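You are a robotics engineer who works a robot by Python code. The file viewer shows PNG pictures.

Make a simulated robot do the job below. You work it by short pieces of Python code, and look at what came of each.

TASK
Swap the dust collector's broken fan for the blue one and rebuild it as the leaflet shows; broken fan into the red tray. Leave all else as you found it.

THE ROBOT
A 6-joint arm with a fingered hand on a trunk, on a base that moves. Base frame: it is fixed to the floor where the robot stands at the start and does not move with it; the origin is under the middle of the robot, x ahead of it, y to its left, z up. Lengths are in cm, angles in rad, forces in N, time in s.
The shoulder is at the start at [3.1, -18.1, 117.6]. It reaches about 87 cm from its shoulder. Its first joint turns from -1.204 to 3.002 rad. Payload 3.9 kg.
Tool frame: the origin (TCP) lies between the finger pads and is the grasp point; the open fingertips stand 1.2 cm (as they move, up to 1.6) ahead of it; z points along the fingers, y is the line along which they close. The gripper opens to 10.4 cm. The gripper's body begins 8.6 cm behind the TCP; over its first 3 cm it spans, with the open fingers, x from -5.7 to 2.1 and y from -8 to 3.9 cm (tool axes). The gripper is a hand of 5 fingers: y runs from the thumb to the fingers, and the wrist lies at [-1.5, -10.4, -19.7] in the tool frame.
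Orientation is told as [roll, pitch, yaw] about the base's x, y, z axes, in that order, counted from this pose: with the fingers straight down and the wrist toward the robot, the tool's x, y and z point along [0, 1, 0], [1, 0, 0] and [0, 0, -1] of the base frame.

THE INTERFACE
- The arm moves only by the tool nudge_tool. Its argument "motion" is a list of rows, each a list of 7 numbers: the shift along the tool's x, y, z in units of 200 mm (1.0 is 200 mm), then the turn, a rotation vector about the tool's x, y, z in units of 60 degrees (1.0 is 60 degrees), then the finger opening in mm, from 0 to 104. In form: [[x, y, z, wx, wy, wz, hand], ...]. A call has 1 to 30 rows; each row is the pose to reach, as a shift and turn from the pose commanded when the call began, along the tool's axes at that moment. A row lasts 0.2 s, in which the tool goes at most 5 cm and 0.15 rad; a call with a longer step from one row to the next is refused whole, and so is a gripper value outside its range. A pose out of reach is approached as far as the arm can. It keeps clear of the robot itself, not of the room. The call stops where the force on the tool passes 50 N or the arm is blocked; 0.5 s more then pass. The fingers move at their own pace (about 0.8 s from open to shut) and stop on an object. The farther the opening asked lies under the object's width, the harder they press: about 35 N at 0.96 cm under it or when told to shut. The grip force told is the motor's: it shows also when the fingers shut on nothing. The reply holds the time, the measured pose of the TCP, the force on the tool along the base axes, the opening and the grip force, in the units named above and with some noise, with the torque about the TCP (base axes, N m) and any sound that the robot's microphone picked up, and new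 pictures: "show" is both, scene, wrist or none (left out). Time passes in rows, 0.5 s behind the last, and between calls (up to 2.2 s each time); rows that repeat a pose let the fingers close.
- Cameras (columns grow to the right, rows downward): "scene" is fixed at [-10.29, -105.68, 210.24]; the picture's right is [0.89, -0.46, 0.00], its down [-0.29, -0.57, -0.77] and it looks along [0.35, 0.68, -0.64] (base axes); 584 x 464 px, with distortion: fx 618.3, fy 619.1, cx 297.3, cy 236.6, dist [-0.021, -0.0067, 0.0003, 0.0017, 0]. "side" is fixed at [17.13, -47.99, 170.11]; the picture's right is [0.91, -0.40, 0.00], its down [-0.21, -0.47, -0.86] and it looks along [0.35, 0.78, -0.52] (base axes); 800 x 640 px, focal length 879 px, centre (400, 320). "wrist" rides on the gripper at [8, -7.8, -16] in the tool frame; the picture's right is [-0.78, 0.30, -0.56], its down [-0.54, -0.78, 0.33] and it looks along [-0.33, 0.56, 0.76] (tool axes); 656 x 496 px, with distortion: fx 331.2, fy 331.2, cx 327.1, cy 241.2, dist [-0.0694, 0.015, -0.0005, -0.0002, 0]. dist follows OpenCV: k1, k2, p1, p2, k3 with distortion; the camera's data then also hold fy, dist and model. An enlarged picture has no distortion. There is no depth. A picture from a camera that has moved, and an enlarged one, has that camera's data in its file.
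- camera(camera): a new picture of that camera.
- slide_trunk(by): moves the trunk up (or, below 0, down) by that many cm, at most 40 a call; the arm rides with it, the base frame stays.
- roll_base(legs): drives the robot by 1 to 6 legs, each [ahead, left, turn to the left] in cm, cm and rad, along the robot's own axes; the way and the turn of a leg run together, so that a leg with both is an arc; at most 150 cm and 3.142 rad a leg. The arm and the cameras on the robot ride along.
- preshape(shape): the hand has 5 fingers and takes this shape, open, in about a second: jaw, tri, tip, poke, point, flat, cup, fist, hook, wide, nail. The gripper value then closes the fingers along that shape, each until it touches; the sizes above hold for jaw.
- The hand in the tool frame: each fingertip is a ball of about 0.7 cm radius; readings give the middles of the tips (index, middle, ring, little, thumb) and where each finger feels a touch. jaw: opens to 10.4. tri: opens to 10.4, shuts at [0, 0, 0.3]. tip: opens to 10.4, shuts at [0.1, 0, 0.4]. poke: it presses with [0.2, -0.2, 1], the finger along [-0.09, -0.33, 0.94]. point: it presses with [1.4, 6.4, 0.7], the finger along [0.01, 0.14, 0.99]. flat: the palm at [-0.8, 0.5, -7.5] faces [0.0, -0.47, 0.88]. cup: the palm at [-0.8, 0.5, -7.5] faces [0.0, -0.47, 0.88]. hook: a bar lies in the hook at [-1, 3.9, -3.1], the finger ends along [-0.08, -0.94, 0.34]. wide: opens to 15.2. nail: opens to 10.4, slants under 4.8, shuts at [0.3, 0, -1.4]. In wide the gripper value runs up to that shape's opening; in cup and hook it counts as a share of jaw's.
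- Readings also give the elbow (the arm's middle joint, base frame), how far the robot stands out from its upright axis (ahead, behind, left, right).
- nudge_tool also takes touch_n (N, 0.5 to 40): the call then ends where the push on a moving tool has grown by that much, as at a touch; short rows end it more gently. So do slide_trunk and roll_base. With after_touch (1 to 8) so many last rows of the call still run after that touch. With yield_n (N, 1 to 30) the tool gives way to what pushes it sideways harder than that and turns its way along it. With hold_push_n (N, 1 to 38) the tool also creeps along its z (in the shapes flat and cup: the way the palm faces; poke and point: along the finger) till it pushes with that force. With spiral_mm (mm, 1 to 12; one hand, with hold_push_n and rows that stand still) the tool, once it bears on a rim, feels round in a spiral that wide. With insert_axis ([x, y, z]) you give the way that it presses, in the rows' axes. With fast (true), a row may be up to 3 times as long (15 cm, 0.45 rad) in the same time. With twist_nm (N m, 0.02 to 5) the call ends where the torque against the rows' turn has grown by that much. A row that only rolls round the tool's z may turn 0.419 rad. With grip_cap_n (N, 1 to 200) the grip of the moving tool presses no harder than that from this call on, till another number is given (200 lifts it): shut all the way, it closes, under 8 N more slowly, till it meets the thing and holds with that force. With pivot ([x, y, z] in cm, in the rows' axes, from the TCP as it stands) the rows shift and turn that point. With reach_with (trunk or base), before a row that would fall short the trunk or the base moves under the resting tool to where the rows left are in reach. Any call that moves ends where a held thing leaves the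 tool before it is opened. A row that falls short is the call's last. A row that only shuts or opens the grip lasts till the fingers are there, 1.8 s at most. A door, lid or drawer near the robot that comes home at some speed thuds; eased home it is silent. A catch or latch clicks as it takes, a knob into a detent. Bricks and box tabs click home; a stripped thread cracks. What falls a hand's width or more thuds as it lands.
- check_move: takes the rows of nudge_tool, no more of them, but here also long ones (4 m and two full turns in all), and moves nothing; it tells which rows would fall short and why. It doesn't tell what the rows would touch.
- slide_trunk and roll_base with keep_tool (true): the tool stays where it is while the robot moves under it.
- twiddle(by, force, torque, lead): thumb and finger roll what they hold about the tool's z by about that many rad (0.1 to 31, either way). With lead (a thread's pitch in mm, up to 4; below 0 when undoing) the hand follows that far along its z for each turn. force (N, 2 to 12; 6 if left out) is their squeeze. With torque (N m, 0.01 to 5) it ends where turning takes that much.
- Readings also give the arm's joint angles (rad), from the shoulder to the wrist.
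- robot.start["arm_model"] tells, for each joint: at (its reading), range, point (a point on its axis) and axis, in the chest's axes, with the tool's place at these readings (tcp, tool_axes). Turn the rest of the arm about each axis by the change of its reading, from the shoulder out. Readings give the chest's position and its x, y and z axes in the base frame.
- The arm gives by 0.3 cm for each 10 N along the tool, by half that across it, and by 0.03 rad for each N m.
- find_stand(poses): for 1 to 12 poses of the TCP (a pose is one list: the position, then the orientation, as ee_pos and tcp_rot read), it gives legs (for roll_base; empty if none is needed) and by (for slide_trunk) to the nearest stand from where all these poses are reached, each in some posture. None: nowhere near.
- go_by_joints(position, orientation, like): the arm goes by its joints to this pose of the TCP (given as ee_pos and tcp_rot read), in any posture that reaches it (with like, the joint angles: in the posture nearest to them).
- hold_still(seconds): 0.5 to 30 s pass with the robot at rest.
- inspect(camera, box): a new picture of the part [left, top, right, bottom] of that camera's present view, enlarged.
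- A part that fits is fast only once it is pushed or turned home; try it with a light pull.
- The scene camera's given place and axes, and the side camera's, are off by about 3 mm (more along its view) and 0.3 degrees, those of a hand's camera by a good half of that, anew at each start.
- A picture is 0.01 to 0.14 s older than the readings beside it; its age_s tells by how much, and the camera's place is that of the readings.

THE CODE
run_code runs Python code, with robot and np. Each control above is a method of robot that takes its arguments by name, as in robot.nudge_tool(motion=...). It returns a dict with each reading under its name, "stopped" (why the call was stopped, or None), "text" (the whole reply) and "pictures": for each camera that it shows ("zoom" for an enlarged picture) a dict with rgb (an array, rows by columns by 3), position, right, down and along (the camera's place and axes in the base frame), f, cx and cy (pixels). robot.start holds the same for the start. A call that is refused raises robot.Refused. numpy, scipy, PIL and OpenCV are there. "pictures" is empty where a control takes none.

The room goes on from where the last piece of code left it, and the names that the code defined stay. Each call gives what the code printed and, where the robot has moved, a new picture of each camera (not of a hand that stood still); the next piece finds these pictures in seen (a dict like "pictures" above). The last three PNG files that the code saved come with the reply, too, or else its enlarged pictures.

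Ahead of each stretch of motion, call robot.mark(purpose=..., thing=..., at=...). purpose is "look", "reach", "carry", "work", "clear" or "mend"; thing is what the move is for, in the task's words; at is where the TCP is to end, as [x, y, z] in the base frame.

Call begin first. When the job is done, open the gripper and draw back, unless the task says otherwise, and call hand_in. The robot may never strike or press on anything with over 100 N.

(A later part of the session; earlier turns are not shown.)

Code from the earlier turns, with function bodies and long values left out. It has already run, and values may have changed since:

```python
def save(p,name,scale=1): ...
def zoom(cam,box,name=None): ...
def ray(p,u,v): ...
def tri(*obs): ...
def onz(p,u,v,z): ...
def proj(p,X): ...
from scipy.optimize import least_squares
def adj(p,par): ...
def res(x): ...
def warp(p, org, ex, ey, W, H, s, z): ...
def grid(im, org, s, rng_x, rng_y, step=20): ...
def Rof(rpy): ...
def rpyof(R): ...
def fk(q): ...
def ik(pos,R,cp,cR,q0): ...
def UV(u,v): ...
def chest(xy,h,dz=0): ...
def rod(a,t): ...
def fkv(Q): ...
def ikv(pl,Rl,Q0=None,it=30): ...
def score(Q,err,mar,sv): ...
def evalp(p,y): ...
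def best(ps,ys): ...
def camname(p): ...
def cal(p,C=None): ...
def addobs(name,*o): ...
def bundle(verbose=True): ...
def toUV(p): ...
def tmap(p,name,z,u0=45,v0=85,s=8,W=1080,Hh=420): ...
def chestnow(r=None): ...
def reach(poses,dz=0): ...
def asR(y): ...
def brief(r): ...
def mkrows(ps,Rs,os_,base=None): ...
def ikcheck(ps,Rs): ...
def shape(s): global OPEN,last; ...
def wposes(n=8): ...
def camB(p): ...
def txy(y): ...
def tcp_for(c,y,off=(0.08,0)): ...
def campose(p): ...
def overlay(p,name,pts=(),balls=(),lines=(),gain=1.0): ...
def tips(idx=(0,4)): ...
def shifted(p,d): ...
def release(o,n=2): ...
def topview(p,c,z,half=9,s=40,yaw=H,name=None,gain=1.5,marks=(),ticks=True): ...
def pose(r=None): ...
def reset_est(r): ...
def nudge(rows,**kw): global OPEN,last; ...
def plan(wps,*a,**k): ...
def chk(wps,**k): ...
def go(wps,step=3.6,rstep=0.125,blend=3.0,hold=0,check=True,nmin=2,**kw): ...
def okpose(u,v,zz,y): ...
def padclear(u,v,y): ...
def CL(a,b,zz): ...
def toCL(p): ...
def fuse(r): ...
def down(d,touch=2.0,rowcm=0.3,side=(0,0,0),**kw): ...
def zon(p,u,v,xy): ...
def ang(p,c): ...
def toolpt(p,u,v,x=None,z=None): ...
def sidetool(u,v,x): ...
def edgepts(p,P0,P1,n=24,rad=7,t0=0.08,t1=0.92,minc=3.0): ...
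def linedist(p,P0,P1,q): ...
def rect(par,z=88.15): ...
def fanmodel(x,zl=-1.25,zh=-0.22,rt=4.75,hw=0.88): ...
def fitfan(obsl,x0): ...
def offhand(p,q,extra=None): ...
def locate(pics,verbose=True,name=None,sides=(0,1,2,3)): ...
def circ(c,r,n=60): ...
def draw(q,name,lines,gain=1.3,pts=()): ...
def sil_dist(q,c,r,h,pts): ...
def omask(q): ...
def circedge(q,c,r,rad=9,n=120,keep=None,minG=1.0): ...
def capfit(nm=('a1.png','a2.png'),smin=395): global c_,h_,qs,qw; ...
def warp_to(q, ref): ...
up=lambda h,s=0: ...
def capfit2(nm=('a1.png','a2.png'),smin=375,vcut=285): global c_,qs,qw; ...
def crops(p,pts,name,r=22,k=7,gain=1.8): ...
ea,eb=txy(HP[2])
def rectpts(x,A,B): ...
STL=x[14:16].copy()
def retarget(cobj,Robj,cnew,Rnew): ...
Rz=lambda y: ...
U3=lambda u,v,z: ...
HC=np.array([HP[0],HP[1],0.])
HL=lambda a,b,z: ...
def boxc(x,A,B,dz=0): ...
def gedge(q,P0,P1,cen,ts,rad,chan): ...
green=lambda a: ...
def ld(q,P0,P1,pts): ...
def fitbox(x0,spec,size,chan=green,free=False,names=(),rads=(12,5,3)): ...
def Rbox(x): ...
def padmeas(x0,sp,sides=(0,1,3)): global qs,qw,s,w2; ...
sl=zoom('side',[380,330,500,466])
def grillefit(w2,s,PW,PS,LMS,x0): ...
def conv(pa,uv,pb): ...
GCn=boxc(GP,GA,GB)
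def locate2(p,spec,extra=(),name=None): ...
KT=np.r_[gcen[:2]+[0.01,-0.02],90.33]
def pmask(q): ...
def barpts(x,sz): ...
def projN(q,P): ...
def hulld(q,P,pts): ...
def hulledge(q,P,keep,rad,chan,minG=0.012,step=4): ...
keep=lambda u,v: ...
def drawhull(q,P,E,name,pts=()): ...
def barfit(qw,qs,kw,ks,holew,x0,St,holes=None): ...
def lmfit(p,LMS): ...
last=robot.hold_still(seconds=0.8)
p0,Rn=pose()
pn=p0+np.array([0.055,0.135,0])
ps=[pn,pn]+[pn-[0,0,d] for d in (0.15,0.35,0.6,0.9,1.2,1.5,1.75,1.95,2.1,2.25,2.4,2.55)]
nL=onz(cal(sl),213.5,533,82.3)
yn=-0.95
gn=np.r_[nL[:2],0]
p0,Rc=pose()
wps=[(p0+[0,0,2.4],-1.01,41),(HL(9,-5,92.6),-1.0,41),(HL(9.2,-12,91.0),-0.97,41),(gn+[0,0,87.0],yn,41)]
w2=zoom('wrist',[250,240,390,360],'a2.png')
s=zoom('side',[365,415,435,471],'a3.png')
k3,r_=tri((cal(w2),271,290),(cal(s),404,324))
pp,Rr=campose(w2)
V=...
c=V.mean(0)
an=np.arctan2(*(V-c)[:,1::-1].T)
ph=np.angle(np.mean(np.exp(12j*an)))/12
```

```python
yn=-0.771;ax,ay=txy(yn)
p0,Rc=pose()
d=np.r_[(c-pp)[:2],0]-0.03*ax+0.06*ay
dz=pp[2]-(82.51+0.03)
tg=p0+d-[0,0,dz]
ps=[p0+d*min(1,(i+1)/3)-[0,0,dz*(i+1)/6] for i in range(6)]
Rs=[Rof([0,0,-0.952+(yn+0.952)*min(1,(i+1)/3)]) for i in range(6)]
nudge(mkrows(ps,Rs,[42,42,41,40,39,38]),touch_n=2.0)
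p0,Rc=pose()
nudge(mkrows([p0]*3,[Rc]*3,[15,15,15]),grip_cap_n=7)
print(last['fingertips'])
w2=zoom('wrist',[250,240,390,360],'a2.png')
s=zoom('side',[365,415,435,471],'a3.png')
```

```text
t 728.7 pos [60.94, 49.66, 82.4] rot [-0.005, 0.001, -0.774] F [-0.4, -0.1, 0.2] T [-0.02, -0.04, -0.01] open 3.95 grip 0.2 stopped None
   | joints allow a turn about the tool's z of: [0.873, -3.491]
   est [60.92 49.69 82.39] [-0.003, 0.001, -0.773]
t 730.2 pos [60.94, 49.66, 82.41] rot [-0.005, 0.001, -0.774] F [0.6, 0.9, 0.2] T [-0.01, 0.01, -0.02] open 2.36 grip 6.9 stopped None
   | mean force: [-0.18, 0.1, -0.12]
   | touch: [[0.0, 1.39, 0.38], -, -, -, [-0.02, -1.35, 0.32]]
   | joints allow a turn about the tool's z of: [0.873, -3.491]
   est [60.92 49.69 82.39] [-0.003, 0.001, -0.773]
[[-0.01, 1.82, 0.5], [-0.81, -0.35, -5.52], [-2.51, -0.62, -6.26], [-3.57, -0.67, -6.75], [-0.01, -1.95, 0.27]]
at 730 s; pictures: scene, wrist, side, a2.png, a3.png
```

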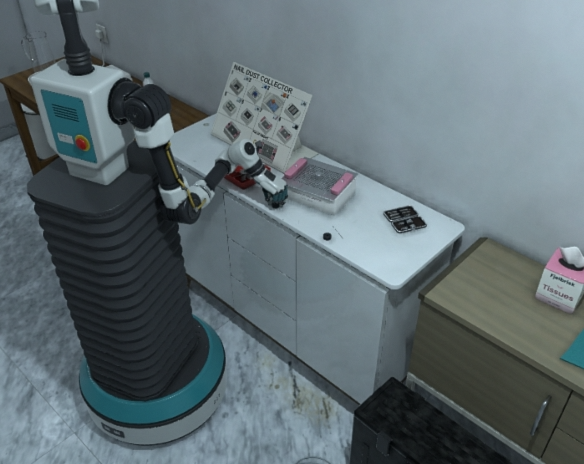

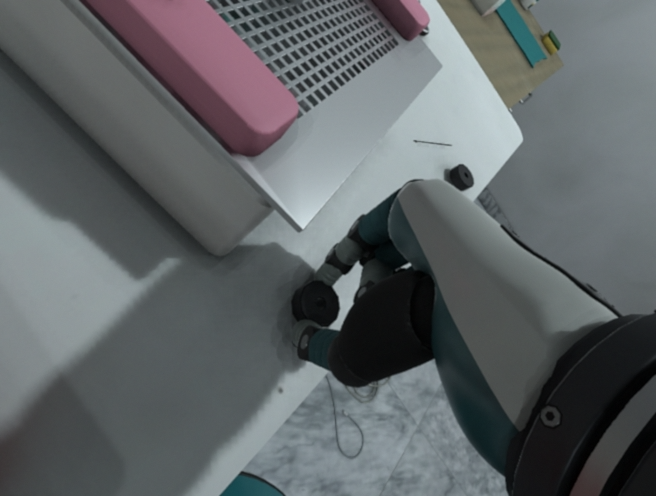

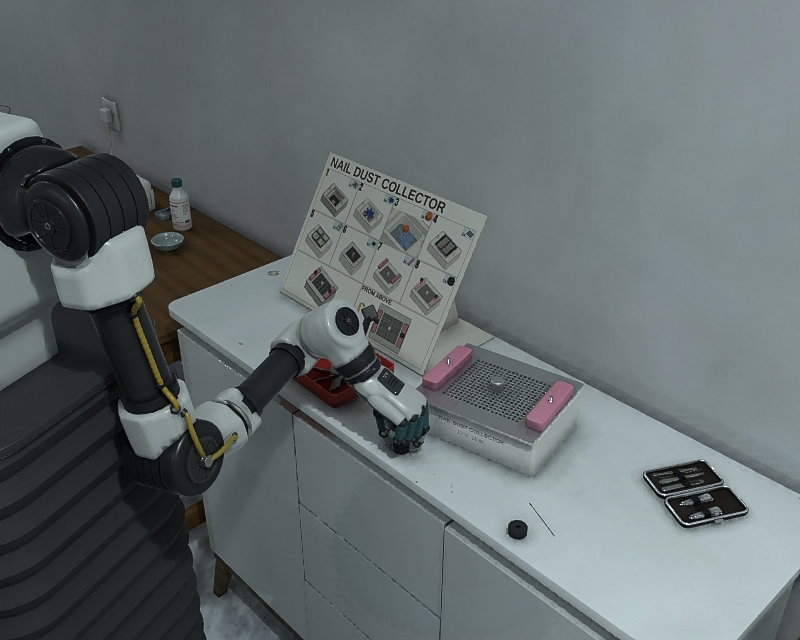

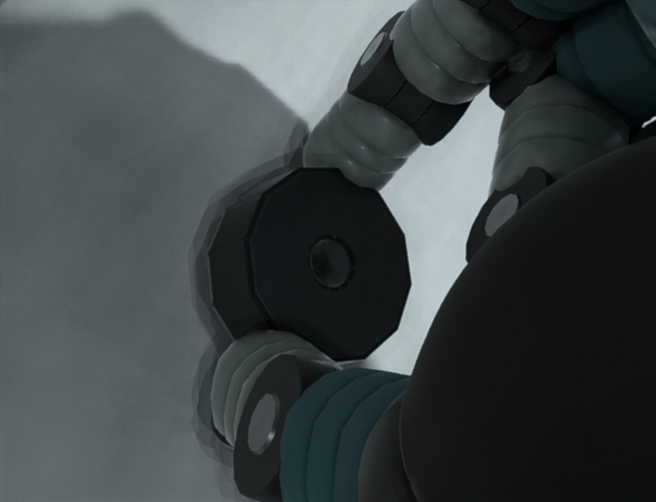

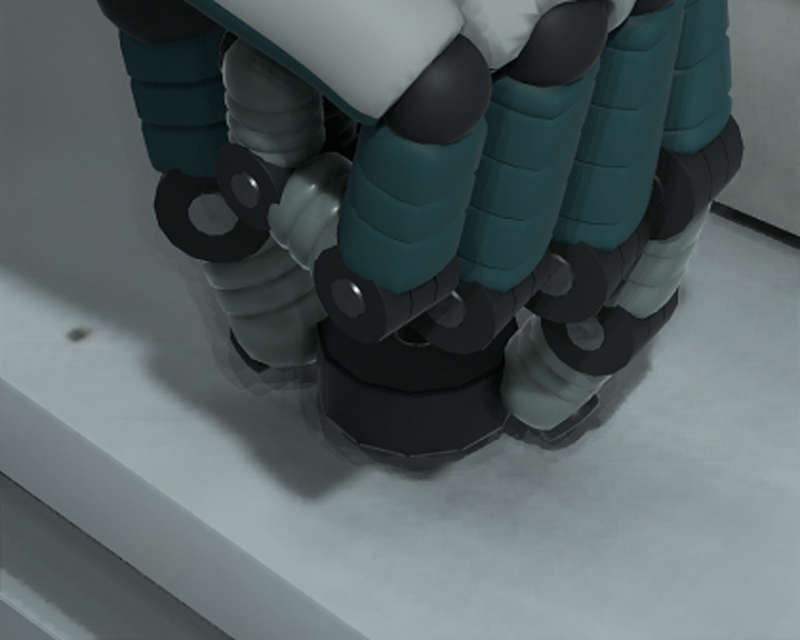

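```python
ht=toolpt(w2,332,262,z=-0.12);print(ht)
y1=2.0;ax,ay=txy(y1)
hv=np.r_[STL,92.85]-ht[0]*ax-ht[1]*ay
robot.mark(purpose='carry',thing='left thumb nut',at=[float(hv[0]),float(hv[1]),91.9])
p0,Rc=pose()
wps=[(p0+[0,0,4],-0.771,None),(HL(9.3,-12.5,91.5),-0.6,None),(HL(9.2,-6,93.6),0.4,None),(hv+[0,0,0.8],1.8,None),(hv,y1,None)]
ps,Rs,os_=plan(wps,2.2,0.135,2.0,2);print(len(ps))
print(chk(wps,step=2.2,rstep=0.135,blend=2.0)['text'])
go(wps,step=2.2,rstep=0.135,blend=2.0,hold=2)
w2=zoom('wrist',[250,240,390,360],'a2.png')
s=zoom('side',[420,335,480,383],'a3.png')
```

```text
[ 0.15 -0.05 -0.12]
25
every row is in reach
fingertips at the last pose, as now bent (base frame): [[71.9, 58.9, 92.5], [73.6, 57.2, 98.5], [75.2, 57.7, 99.2], [76.2, 58.1, 99.7], [73.5, 55.5, 92.6]]
t 736.4 pos [72.64, 57.35, 92.93] rot [0.0, -0.002, 2.005] F [-0.2, 0.7, 0.3] T [-0.01, -0.01, -0.01] open 2.36 grip 6.7 stopped None
   | mean force: [-0.04, -0.03, 0.06]
   | touch: [[0.02, 1.38, 0.39], -, -, -, [0.02, -1.3, 0.27]]
   | joints allow a turn about the tool's z of: [3.491, -0.524]
   est [72.64 57.32 92.92] [0.0, -0.002, 2.004]
at 736 s; pictures: scene, wrist, side, a2.png, a3.png
```

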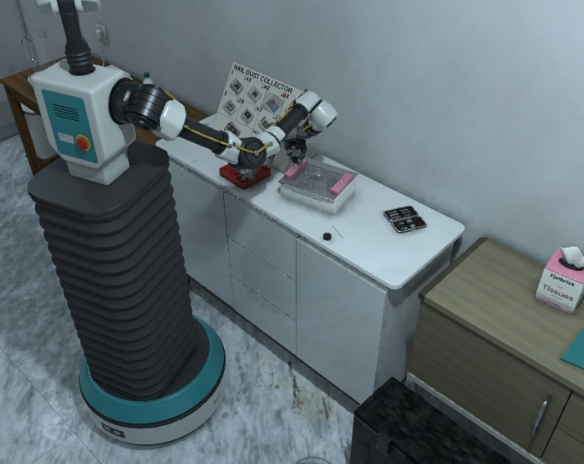

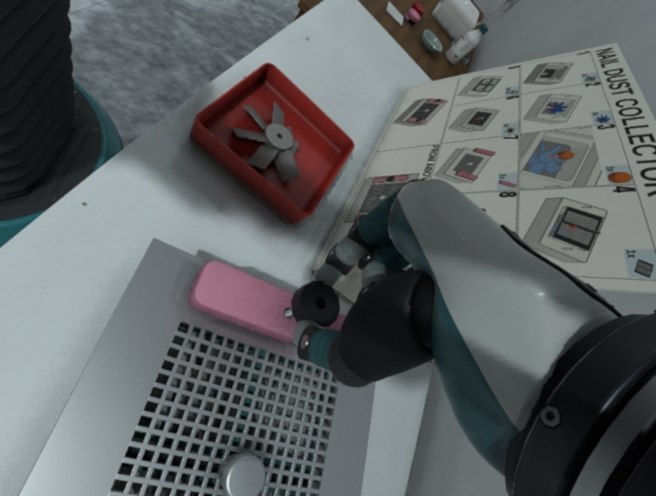

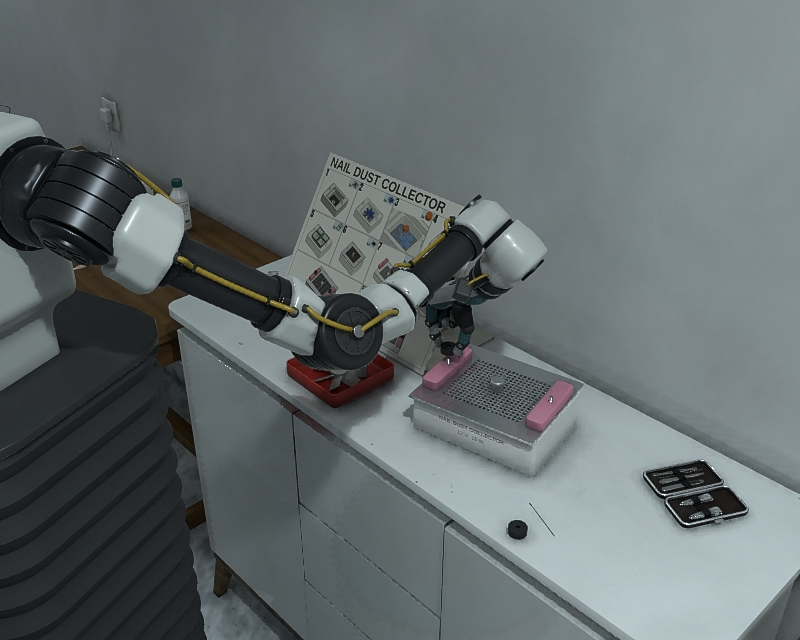

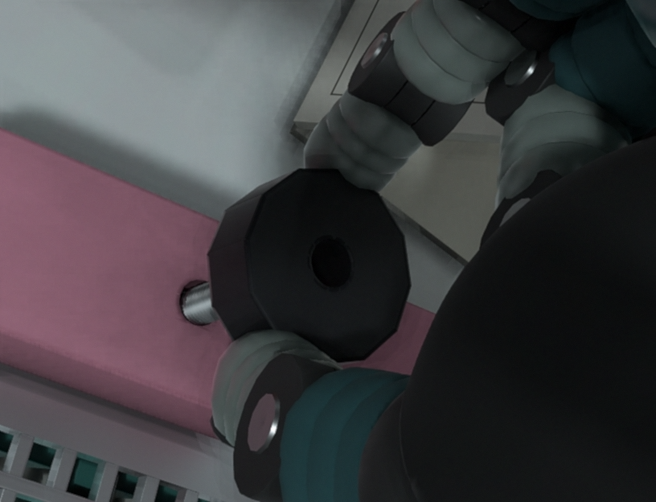

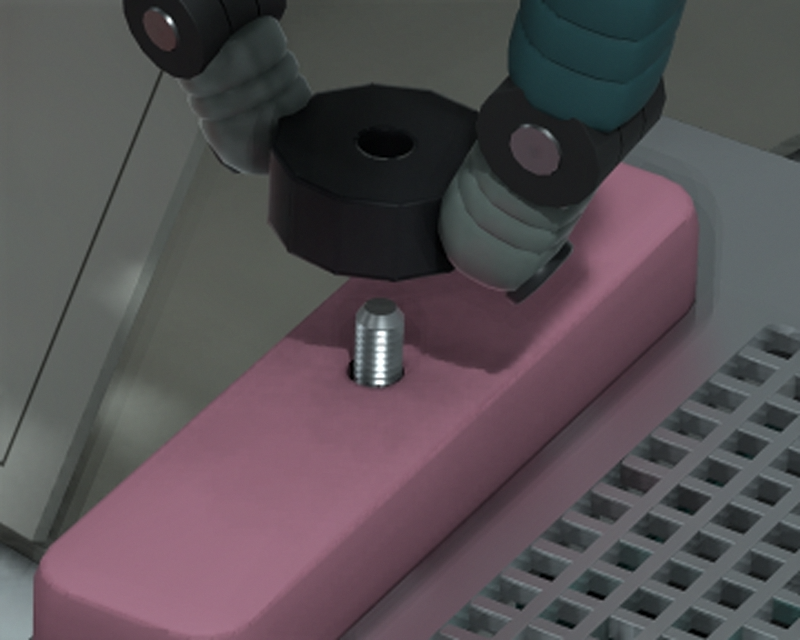

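```python
wG=zoom('wrist',[100,200,450,496])
pts=[proj(cal(wG),X_) for X_ in [GCn[2],KT]];print(pts)
crops(wG,pts,'a1.png',gain=1.3,r=40,k=4)
crops(w2,[(331,262),(199,303)],'a2.png',gain=2.2,r=40,k=4);crops(s,[(385,141),(378,371),(380,305)],'a3.png',gain=2.2,r=40,k=4)
print(proj(cal(s),np.r_[STL,91.0]),proj(cal(s),np.r_[STL,90.05]),proj(cal(w2),np.r_[STL,90.05]))
```

```text
[array([140.3,  64.3]), array([287.66, 467.66])]
[379.52 307.32] [377.33 372.12] [203.85 313.89]
at 736 s; pictures: a1.png, a2.png, a3.png
```

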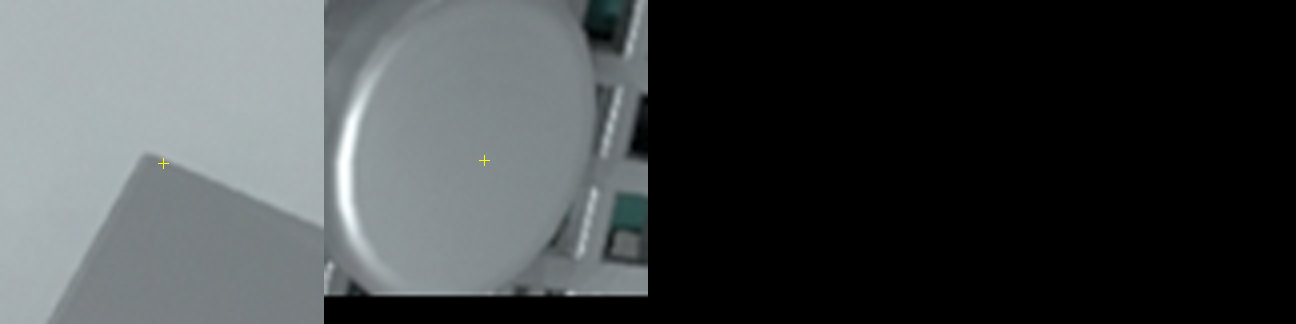

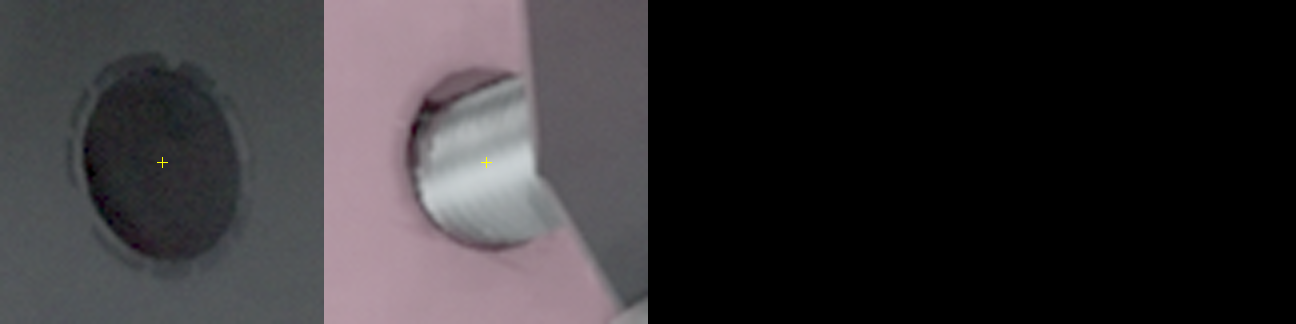

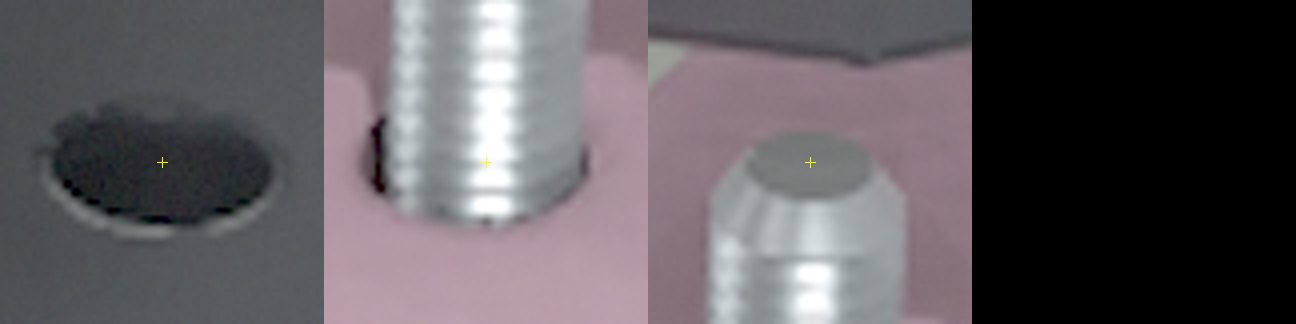

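```python
qs=cal(s)
stb=onz(qs,378,369.7,90.05);stt=onz(qs,380,305.7,91.0);print(stb,stt)
STL2=(stb[:2]+stt[:2])/2
xc=lmfit(wG,[(GCn[2],(136.4,61.3),0.7),(KT,(284,464.5),1.5),(stb,conv(w2,(200,305.3),wG),0.4)])
qw=adj(cal(w2),xc)
def nutfit(qw,qs,hw,hs,Vw,Vs,St,x0):
    def verts(x,dz,r=1.39):
        t=np.arange(12)*np.pi/6;return x[:3]+np.c_[r*np.cos(t),r*np.sin(t),np.full(12,-dz)]@Rbox(x).T
    def f(x):
        r=[3*(proj(qw,x[:3])-hw),3*(proj(qs,x[:3])-hs)]
        for q,V in((qw,Vw),(qs,Vs)):
            for u,v,dz in V:
                U=projN(q,verts(x,dz,x[6]));k=np.argmin(np.linalg.norm(U-[u,v],axis=1));r.append(U[k]-[u,v])
        return np.r_[np.concatenate(r),x[3:5]/0.1]
    S=least_squares(f,np.r_[x0,1.39],loss='soft_l1');x=S.x
    bot=x[:3]+Rbox(x)@[0,0,-1.4];d=bot-np.r_[St,91.0];dt=x[:3]-np.r_[St,91.0]
    print('nut',x.round(3).tolist(),'res',np.abs(S.fun).mean().round(2),'\n bottom-stud a,b,z',round(d@ea,3),round(d@eb,3),round(d[2],2),' top a,b',round(dt@ea,3),round(dt@eb,3))
    for q,nm in((qw,'a1.png'),(qs,'a2.png')): draw(q,nm,[],gain=2.0,pts=list(verts(x,0,x[6]))+list(verts(x,1.33,x[6]))+[x[:3],np.r_[St,91.0]])
    return x,bot
h3,r_=tri((qw,331,262.5),(qs,385,141.3));print(h3,r_)
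Vw=[(300,168,0.03),(405,237,0.03),(411,285,0.03),(397,329,0.03),(366,358,0.03),(208,253,1.33),(224,210,1.33),(213,302,1.33)]
Vs=[(373,84,0.03),(432,90,0.03),(316,94,0.03),(394,280,1.33),(333,273,1.33),(287,251,1.33),(269,220,1.33)]
NX,bot=nutfit(qw,qs,np.array([331,262.5]),np.array([385,141.3]),Vw,Vs,STL2,np.r_[h3,0,0,2.004+np.pi/12])
```

```text
[72.54 57.   90.05] [72.53 56.99 91.  ]
corr [ 0.  -0.1 -0.6] [ 0.16  0.03 -0.03] res [ 0.7 -0.6  0.2  0.1 -0.4  0.5]
[72.76 57.44 93.05] [0.0, 0.0]
nut [72.809, 57.526, 93.045, 0.05, 0.021, 2.26, 1.347] res 3.05 
 bottom-stud a,b,z 0.341 0.443 0.65  top a,b 0.311 0.513
at 736 s; pictures: a1.png, a2.png
```

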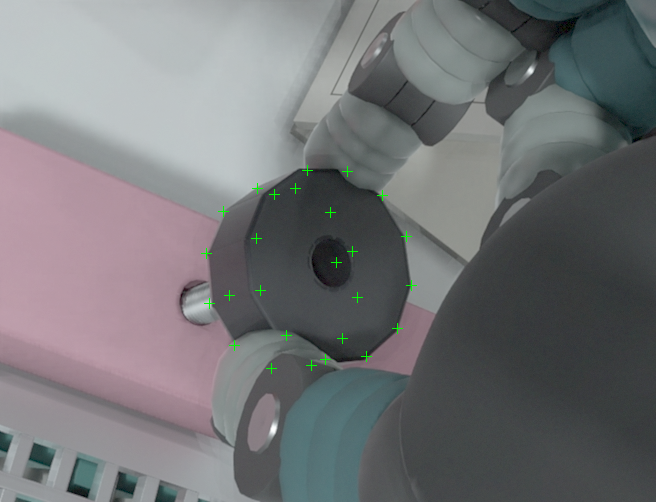

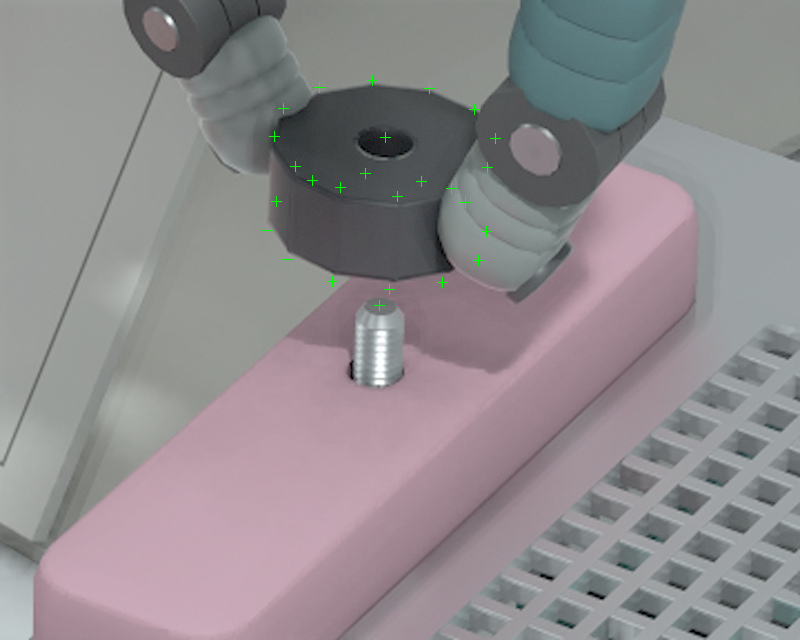

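```python
def nutfit(qw,qs,hw,hs,Vw,Vs,St,x0,HN=1.25):
    def verts(x,dz,r=1.39):
        t=np.arange(12)*np.pi/6;return x[:3]+np.c_[r*np.cos(t),r*np.sin(t),np.full(12,-dz)]@Rbox(x).T
    def f(x):
        r=[3*(proj(qw,x[:3])-hw)]+([3*(proj(qs,x[:3])-hs)] if hs is not None else [])
        for q,V in((qw,Vw),(qs,Vs)):
            for u,v,dz in V:
                U=projN(q,verts(x,x[7] if dz>0.5 else 0.03,x[6]));k=np.argmin(np.linalg.norm(U-[u,v],axis=1));r.append(U[k]-[u,v])
        return np.r_[np.concatenate(r),x[3:5]/0.1]
    S=least_squares(f,np.r_[x0,1.39,1.13],loss='soft_l1');x=S.x
    bot=x[:3]+Rbox(x)@[0,0,-HN];d=bot-np.r_[St,91.0];dt=x[:3]-np.r_[St,91.0]
    print('nut',x.round(3).tolist(),'res',np.abs(S.fun).mean().round(2),'\n bottom-stud a,b,z',round(d@ea,3),round(d@eb,3),round(d[2],2),' top a,b',round(dt@ea,3),round(dt@eb,3))
    for q,nm in((qw,'a1.png'),(qs,'a2.png')): draw(q,nm,[],gain=2.0,pts=list(verts(x,0.03,x[6]))+list(verts(x,x[7],x[6]))+[x[:3],np.r_[St,91.0]])
    return x,bot
NX,bot=nutfit(qw,qs,np.array([331,262.5]),np.array([385,141.3]),Vw,Vs,STL2,np.r_[h3,0,0,2.004+np.pi/12])
```

```text
nut [72.772, 57.48, 93.029, 0.015, -0.009, 2.254, 1.392, 1.091] res 1.03 
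 bottom-stud a,b,z 0.28 0.438 0.78  top a,b 0.291 0.457
at 736 s; pictures: a1.png, a2.png
```

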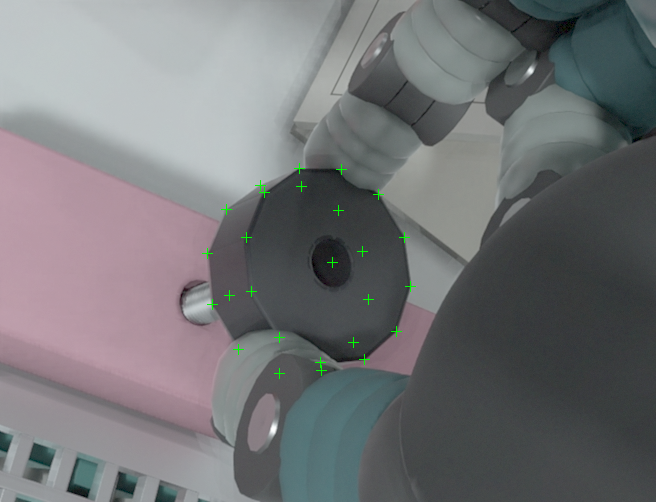

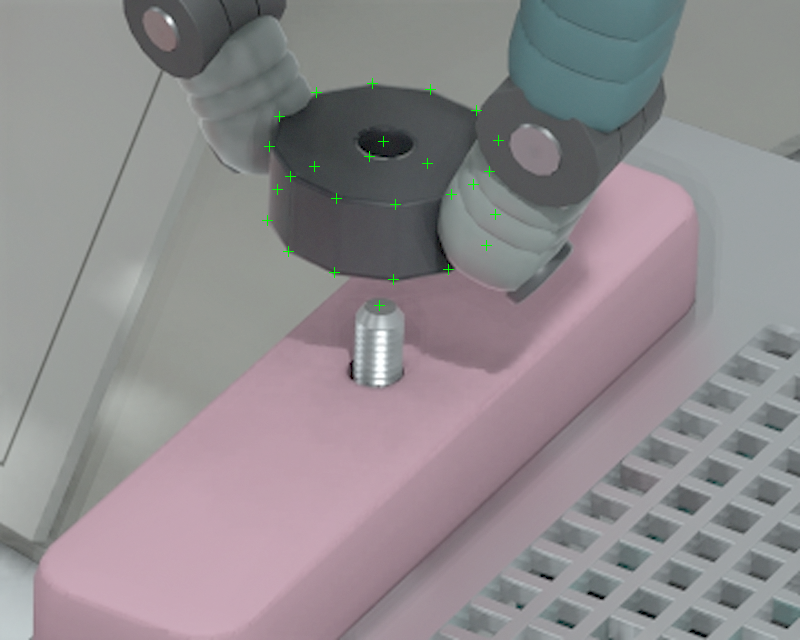

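```python
p0,Rc=pose();pn=p0-0.28*ea-0.44*eb-[0,0,0.42]
go([(pn,rpyof(Rc),None)],step=0.25,hold=2)
w2=zoom('wrist',[250,240,390,360],'a2.png')
s=zoom('side',[420,335,480,383],'a3.png')
wG=zoom('wrist',[100,200,450,496])
pts=[proj(cal(wG),X_) for X_ in [GCn[2],KT]];print(pts)
crops(wG,pts,'a1.png',gain=1.3,r=40,k=4)
```

```text
t 737.8 pos [72.41, 56.78, 92.53] rot [0.0, -0.002, 2.005] F [0.0, 0.2, -0.4] T [-0.01, -0.01, -0.03] open 2.36 grip 7.0 stopped None
   | mean force: [0.07, 0.18, -0.08]
   | touch: [[0.04, 1.39, 0.41], -, -, -, [-0.01, -1.29, 0.32]]
   | joints allow a turn about the tool's z of: [3.665, -0.524]
   est [72.41 56.8  92.52] [0.0, -0.002, 2.005]
[array([160.47,  49.62]), array([312.08, 449.65])]
at 738 s; pictures: scene, wrist, side, a2.png, a3.png, a1.png
```

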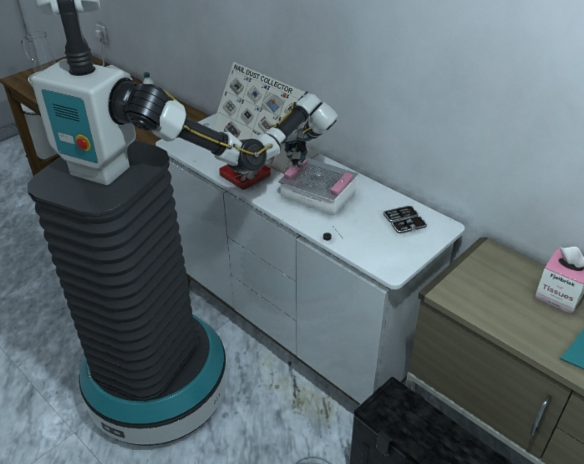

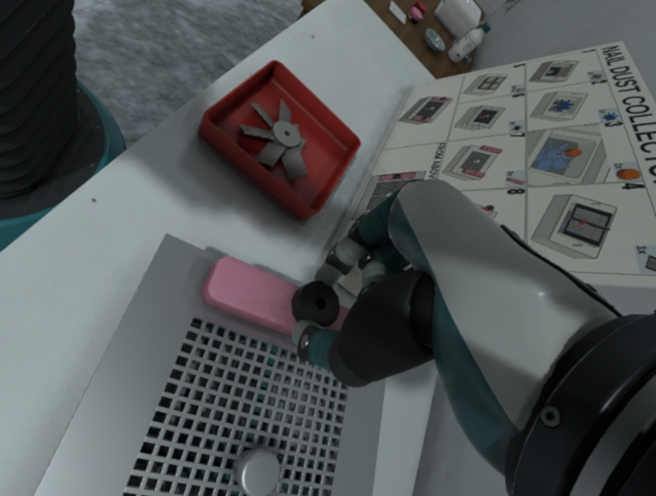

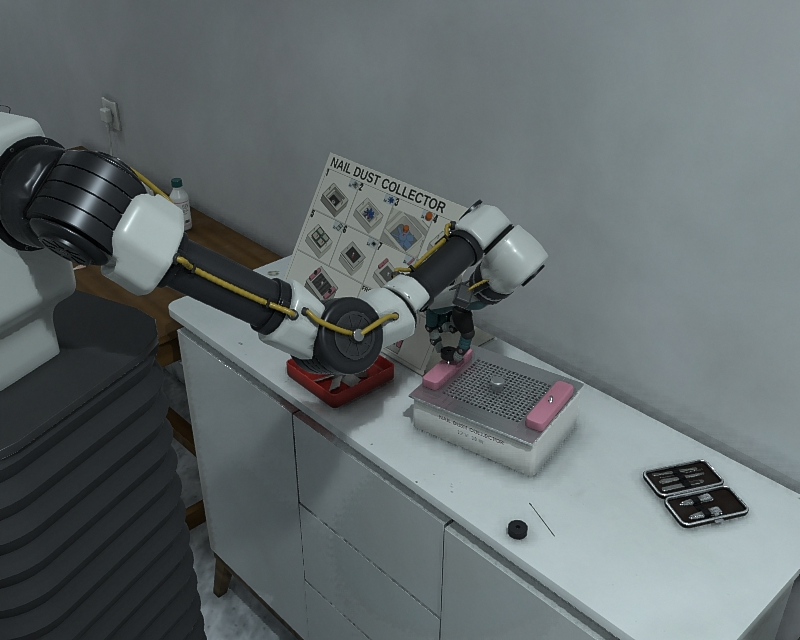

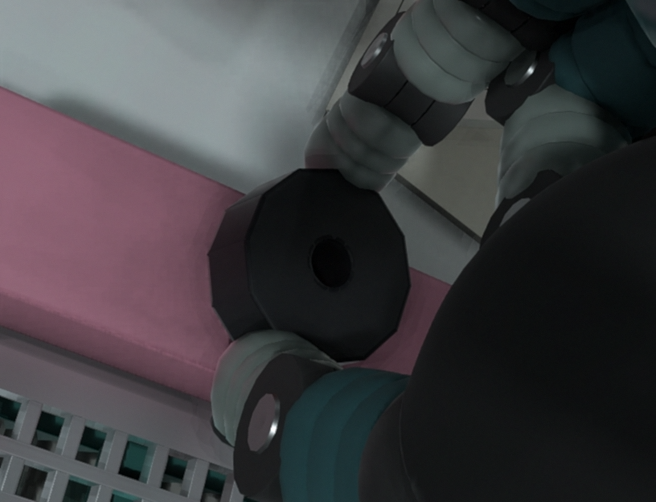

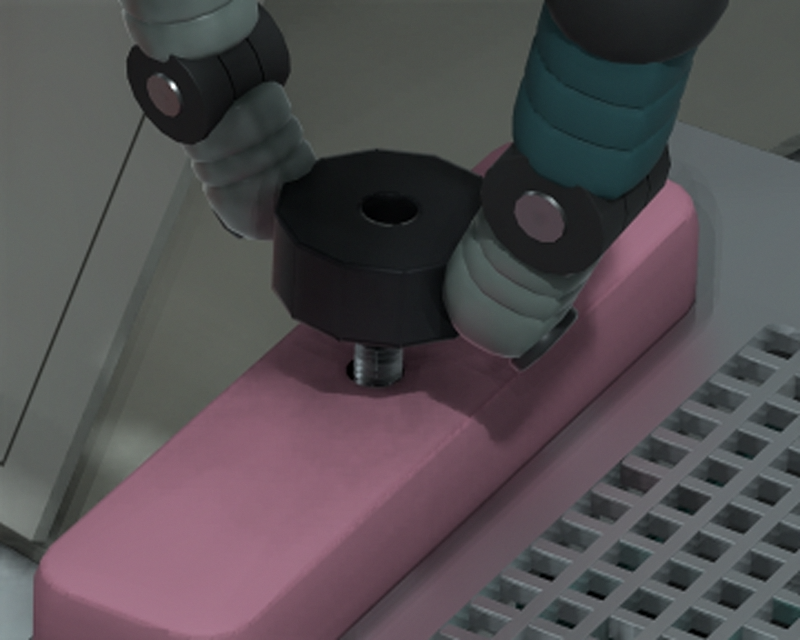

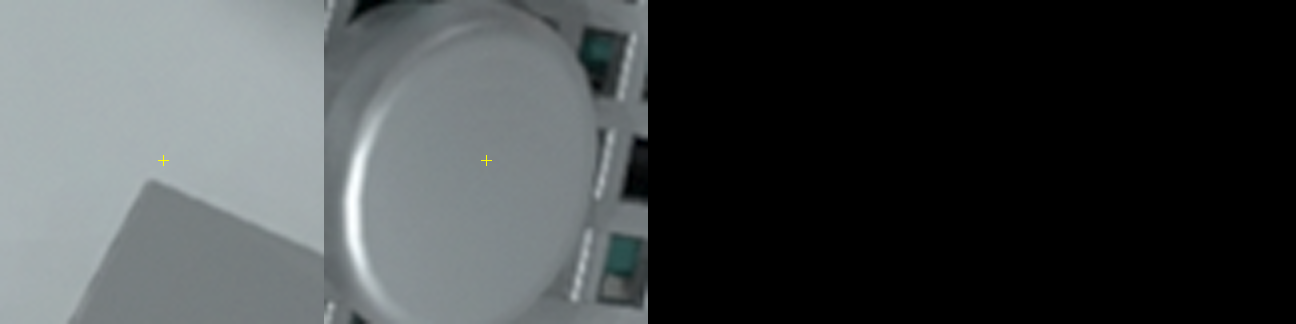

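```python
xc=lmfit(wG,[(GCn[2],(157.2,54),0.7),(KT,(309.1,454.4),1.0)])
qw=adj(cal(w2),xc);qs=cal(s)
h3,r_=tri((qw,331,262.5),(qs,389,207.5));d=h3-np.r_[STL2,91];print(h3,r_,d@ea,d@eb,d[2])
print('axis in side view',proj(qs,np.r_[STL2,h3[2]]))
```

```text
corr [ 0.4  0.2 -0.3] [-0.06  0.13  0.1 ] res [ 0.4 -0.5 -0.3  0.2]
[72.58 56.94 92.44] [0.0, 0.0] -0.06770546178251505 0.011085864246382145 1.4419735825353257
axis in side view [383.11 206.54]
at 738 s; pictures: none, as the robot has not moved
```

```python
p0,Rn=pose();pn=p0+0.07*ea
ps=[pn]+[pn-[0,0,d] for d in (0.08,0.16,0.24,0.32,0.4,0.5,0.6,0.7,0.8,0.9,1.0)]
nudge(mkrows(ps,[Rn]*len(ps),[15]*len(ps)),touch_n=1.6)
w2=zoom('wrist',[250,240,390,360],'a2.png')
s=zoom('side',[420,335,480,383],'a3.png')
```

```text
t 740.5 pos [72.36, 56.7, 91.75] rot [0.0, -0.002, 2.005] F [0.8, 0.6, -2.3] T [0.01, -0.01, 0.02] open 2.39 grip 6.4 stopped stopped in row 11: the force on the tool changed by as much as was asked; the commanded pose now lies on the row's line, as far along as the tool got
   | touch: [[0.01, 1.36, 0.38], -, -, -, [-0.05, -1.35, 0.27]]
   | joints allow a turn about the tool's z of: [3.665, -0.524]
   | stopped in row 11: the force on the tool changed by as much as was asked; the commanded pose now lies on the row's line, as far along as the tool got
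   est [72.36 56.75 91.75] [0.0, -0.002, 2.005]
at 740 s; pictures: scene, wrist, side, a2.png, a3.png
```

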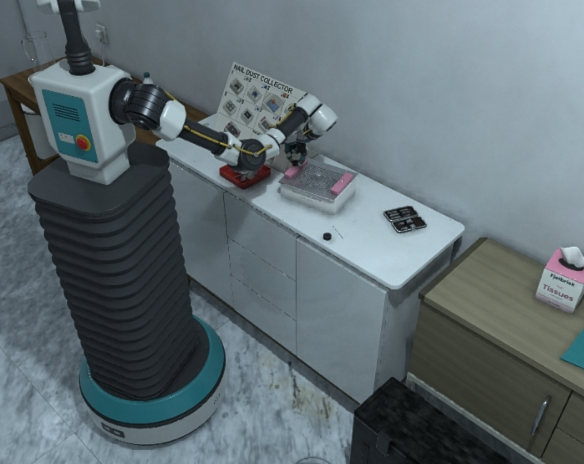

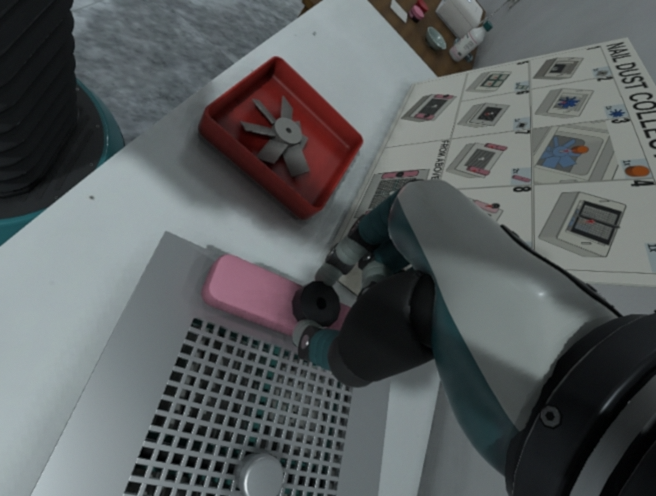

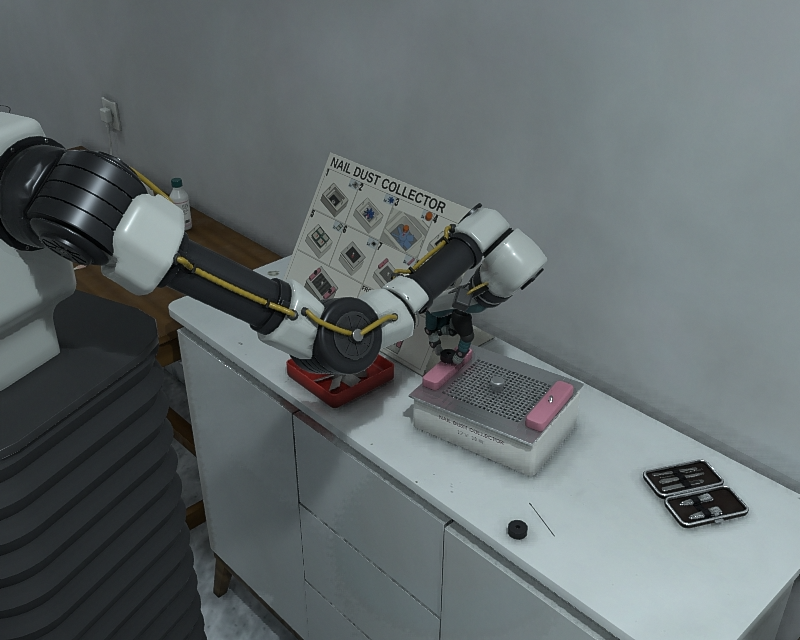

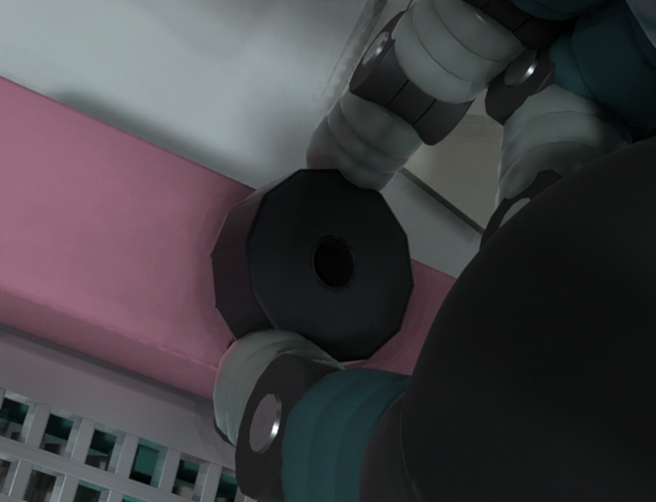

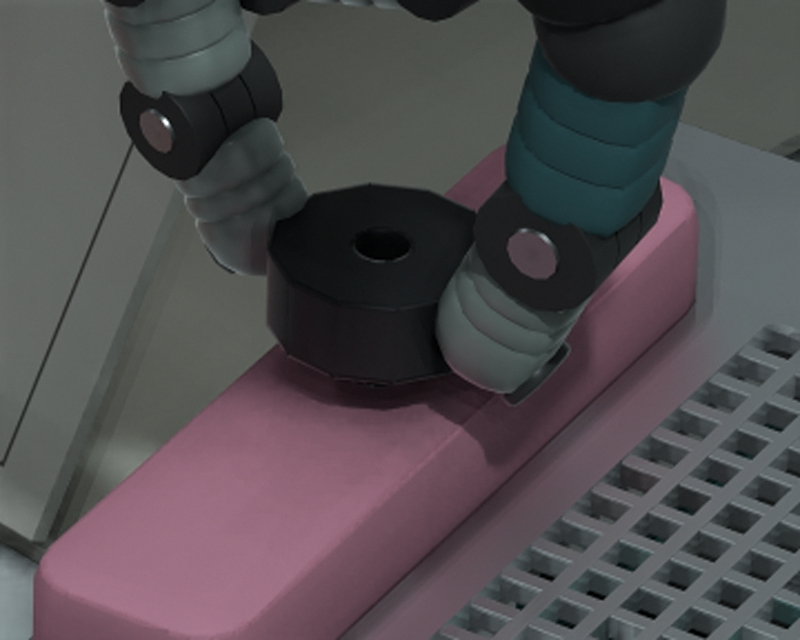

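```python
robot.mark(purpose='work',thing='left thumb nut',at=[72.45,56.9,91.4])
last=robot.twiddle(by=12.6,lead=1.0,force=6,torque=0.15);reset_est(last)
print(last['text'])
w2=zoom('wrist',[250,240,390,360],'a2.png')
s=zoom('side',[420,335,480,383],'a3.png')
```

```text
t: 778.4
ee_pos: [72.41, 56.77, 91.61]
tcp_rot: [0.0, -0.002, 2.005]
wrist_force: [-0.1, -0.2, 0.2]
wrist_torque: [-0.02, -0.03, 0.01]
opening: 3.11
grip_force: 0.0
shape: tip
fingertips: [[0.79, 2.2, 0.44], [-0.77, -0.33, -5.08], [-2.45, -0.61, -5.96], [-3.7, -0.62, -6.6], [-0.88, -2.01, 0.29]]
joint angles: [0.616, 0.583, 0.0, 1.124, 1.136, -1.752, -1.44]
elbow: [47.02, 41.2, 111.2]
trunk travel left (down, up): [-42.3, 3.4]
robot x, y, heading: [8.97, 57.17, 0.672]
stands out: [55.7, 30.4, 28.4, 55.5]
chest position: [7.39, 55.09, 131.9]
chest axes: [[0.7809, 0.6246, -0.0051], [-0.6246, 0.7809, 0.0035], [0.0062, 0.0005, 1.0]]
fingers rolled: 12.601
strokes: 19
at 778 s; pictures: scene, wrist, side, a2.png, a3.png
```

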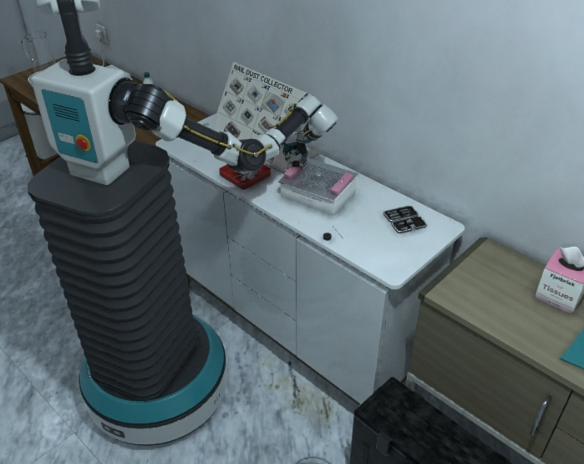

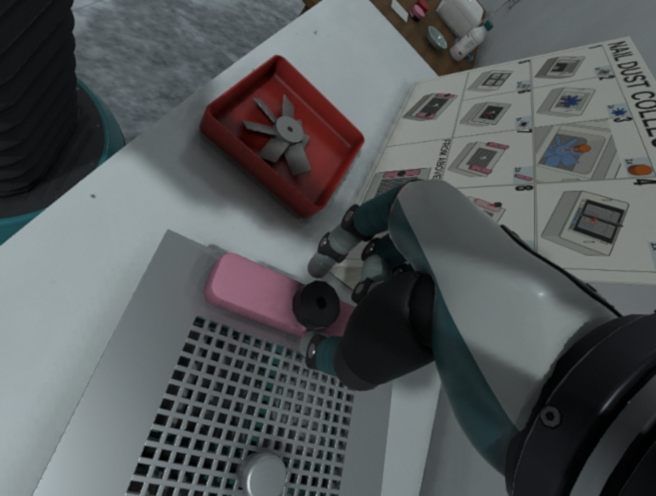

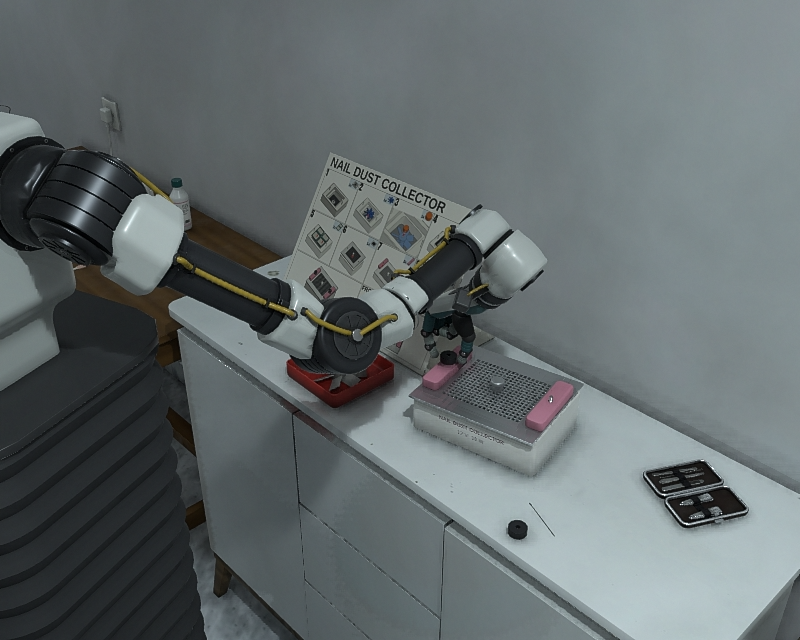

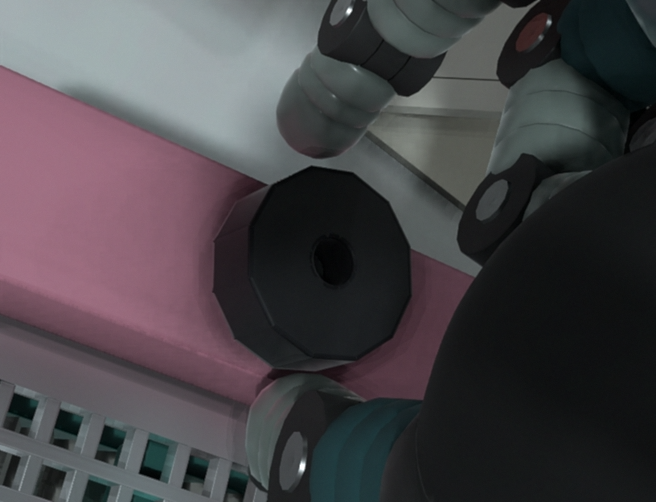

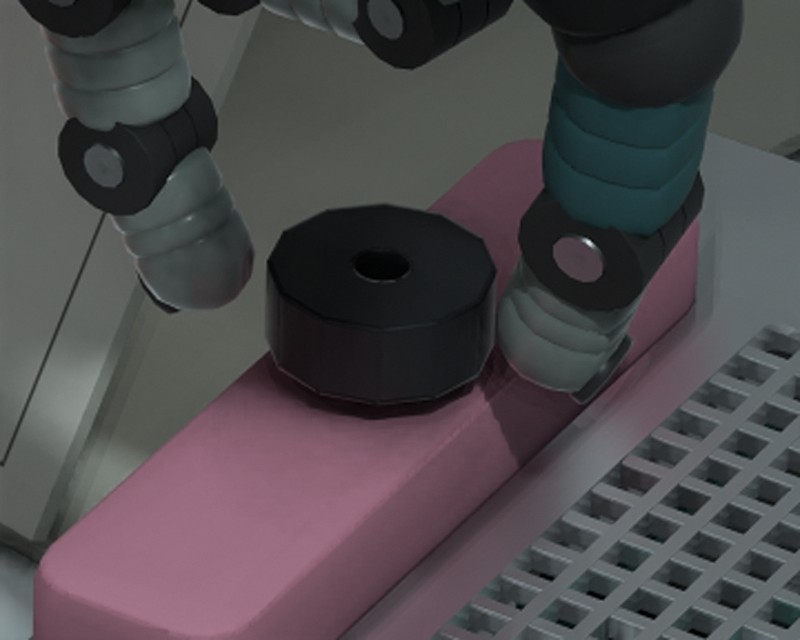

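```python
last=robot.twiddle(by=15,lead=1.0,force=6,torque=0.12);reset_est(last)
print(last['text'])
w2=zoom('wrist',[250,240,390,360],'a2.png')
s=zoom('side',[420,335,480,383],'a3.png')
```

```text
t: 827.3
ee_pos: [71.8, 56.56, 91.39]
tcp_rot: [0.013, -0.004, 1.747]
wrist_force: [-0.8, -0.2, -0.2]
mean force: [-3.58, -1.75, 0.31]
wrist_torque: [0.0, 0.0, -0.01]
opening: 0.3
grip_force: 20.3
shape: tip
fingertips: [[0.31, 0.27, 0.37], [-0.89, -0.49, -4.77], [-2.46, -0.74, -5.57], [-3.56, -0.77, -6.24], [-0.1, -0.98, 0.21]]
joint angles: [0.464, 0.642, 0.0, 1.314, 1.196, -1.581, -1.143]
elbow: [45.01, 37.07, 109.47]
trunk travel left (down, up): [-42.3, 3.4]
robot x, y, heading: [8.98, 57.18, 0.672]
stands out: [55.2, 30.4, 28.4, 54.9]
chest position: [7.34, 55.13, 131.82]
chest axes: [[0.7807, 0.6249, -0.0046], [-0.6249, 0.7807, 0.0031], [0.0055, 0.0004, 1.0]]
fingers rolled: 8.063
strokes: 12
stopped: the grip shut on nothing
at 827 s; pictures: scene, wrist, side, a2.png, a3.png
```

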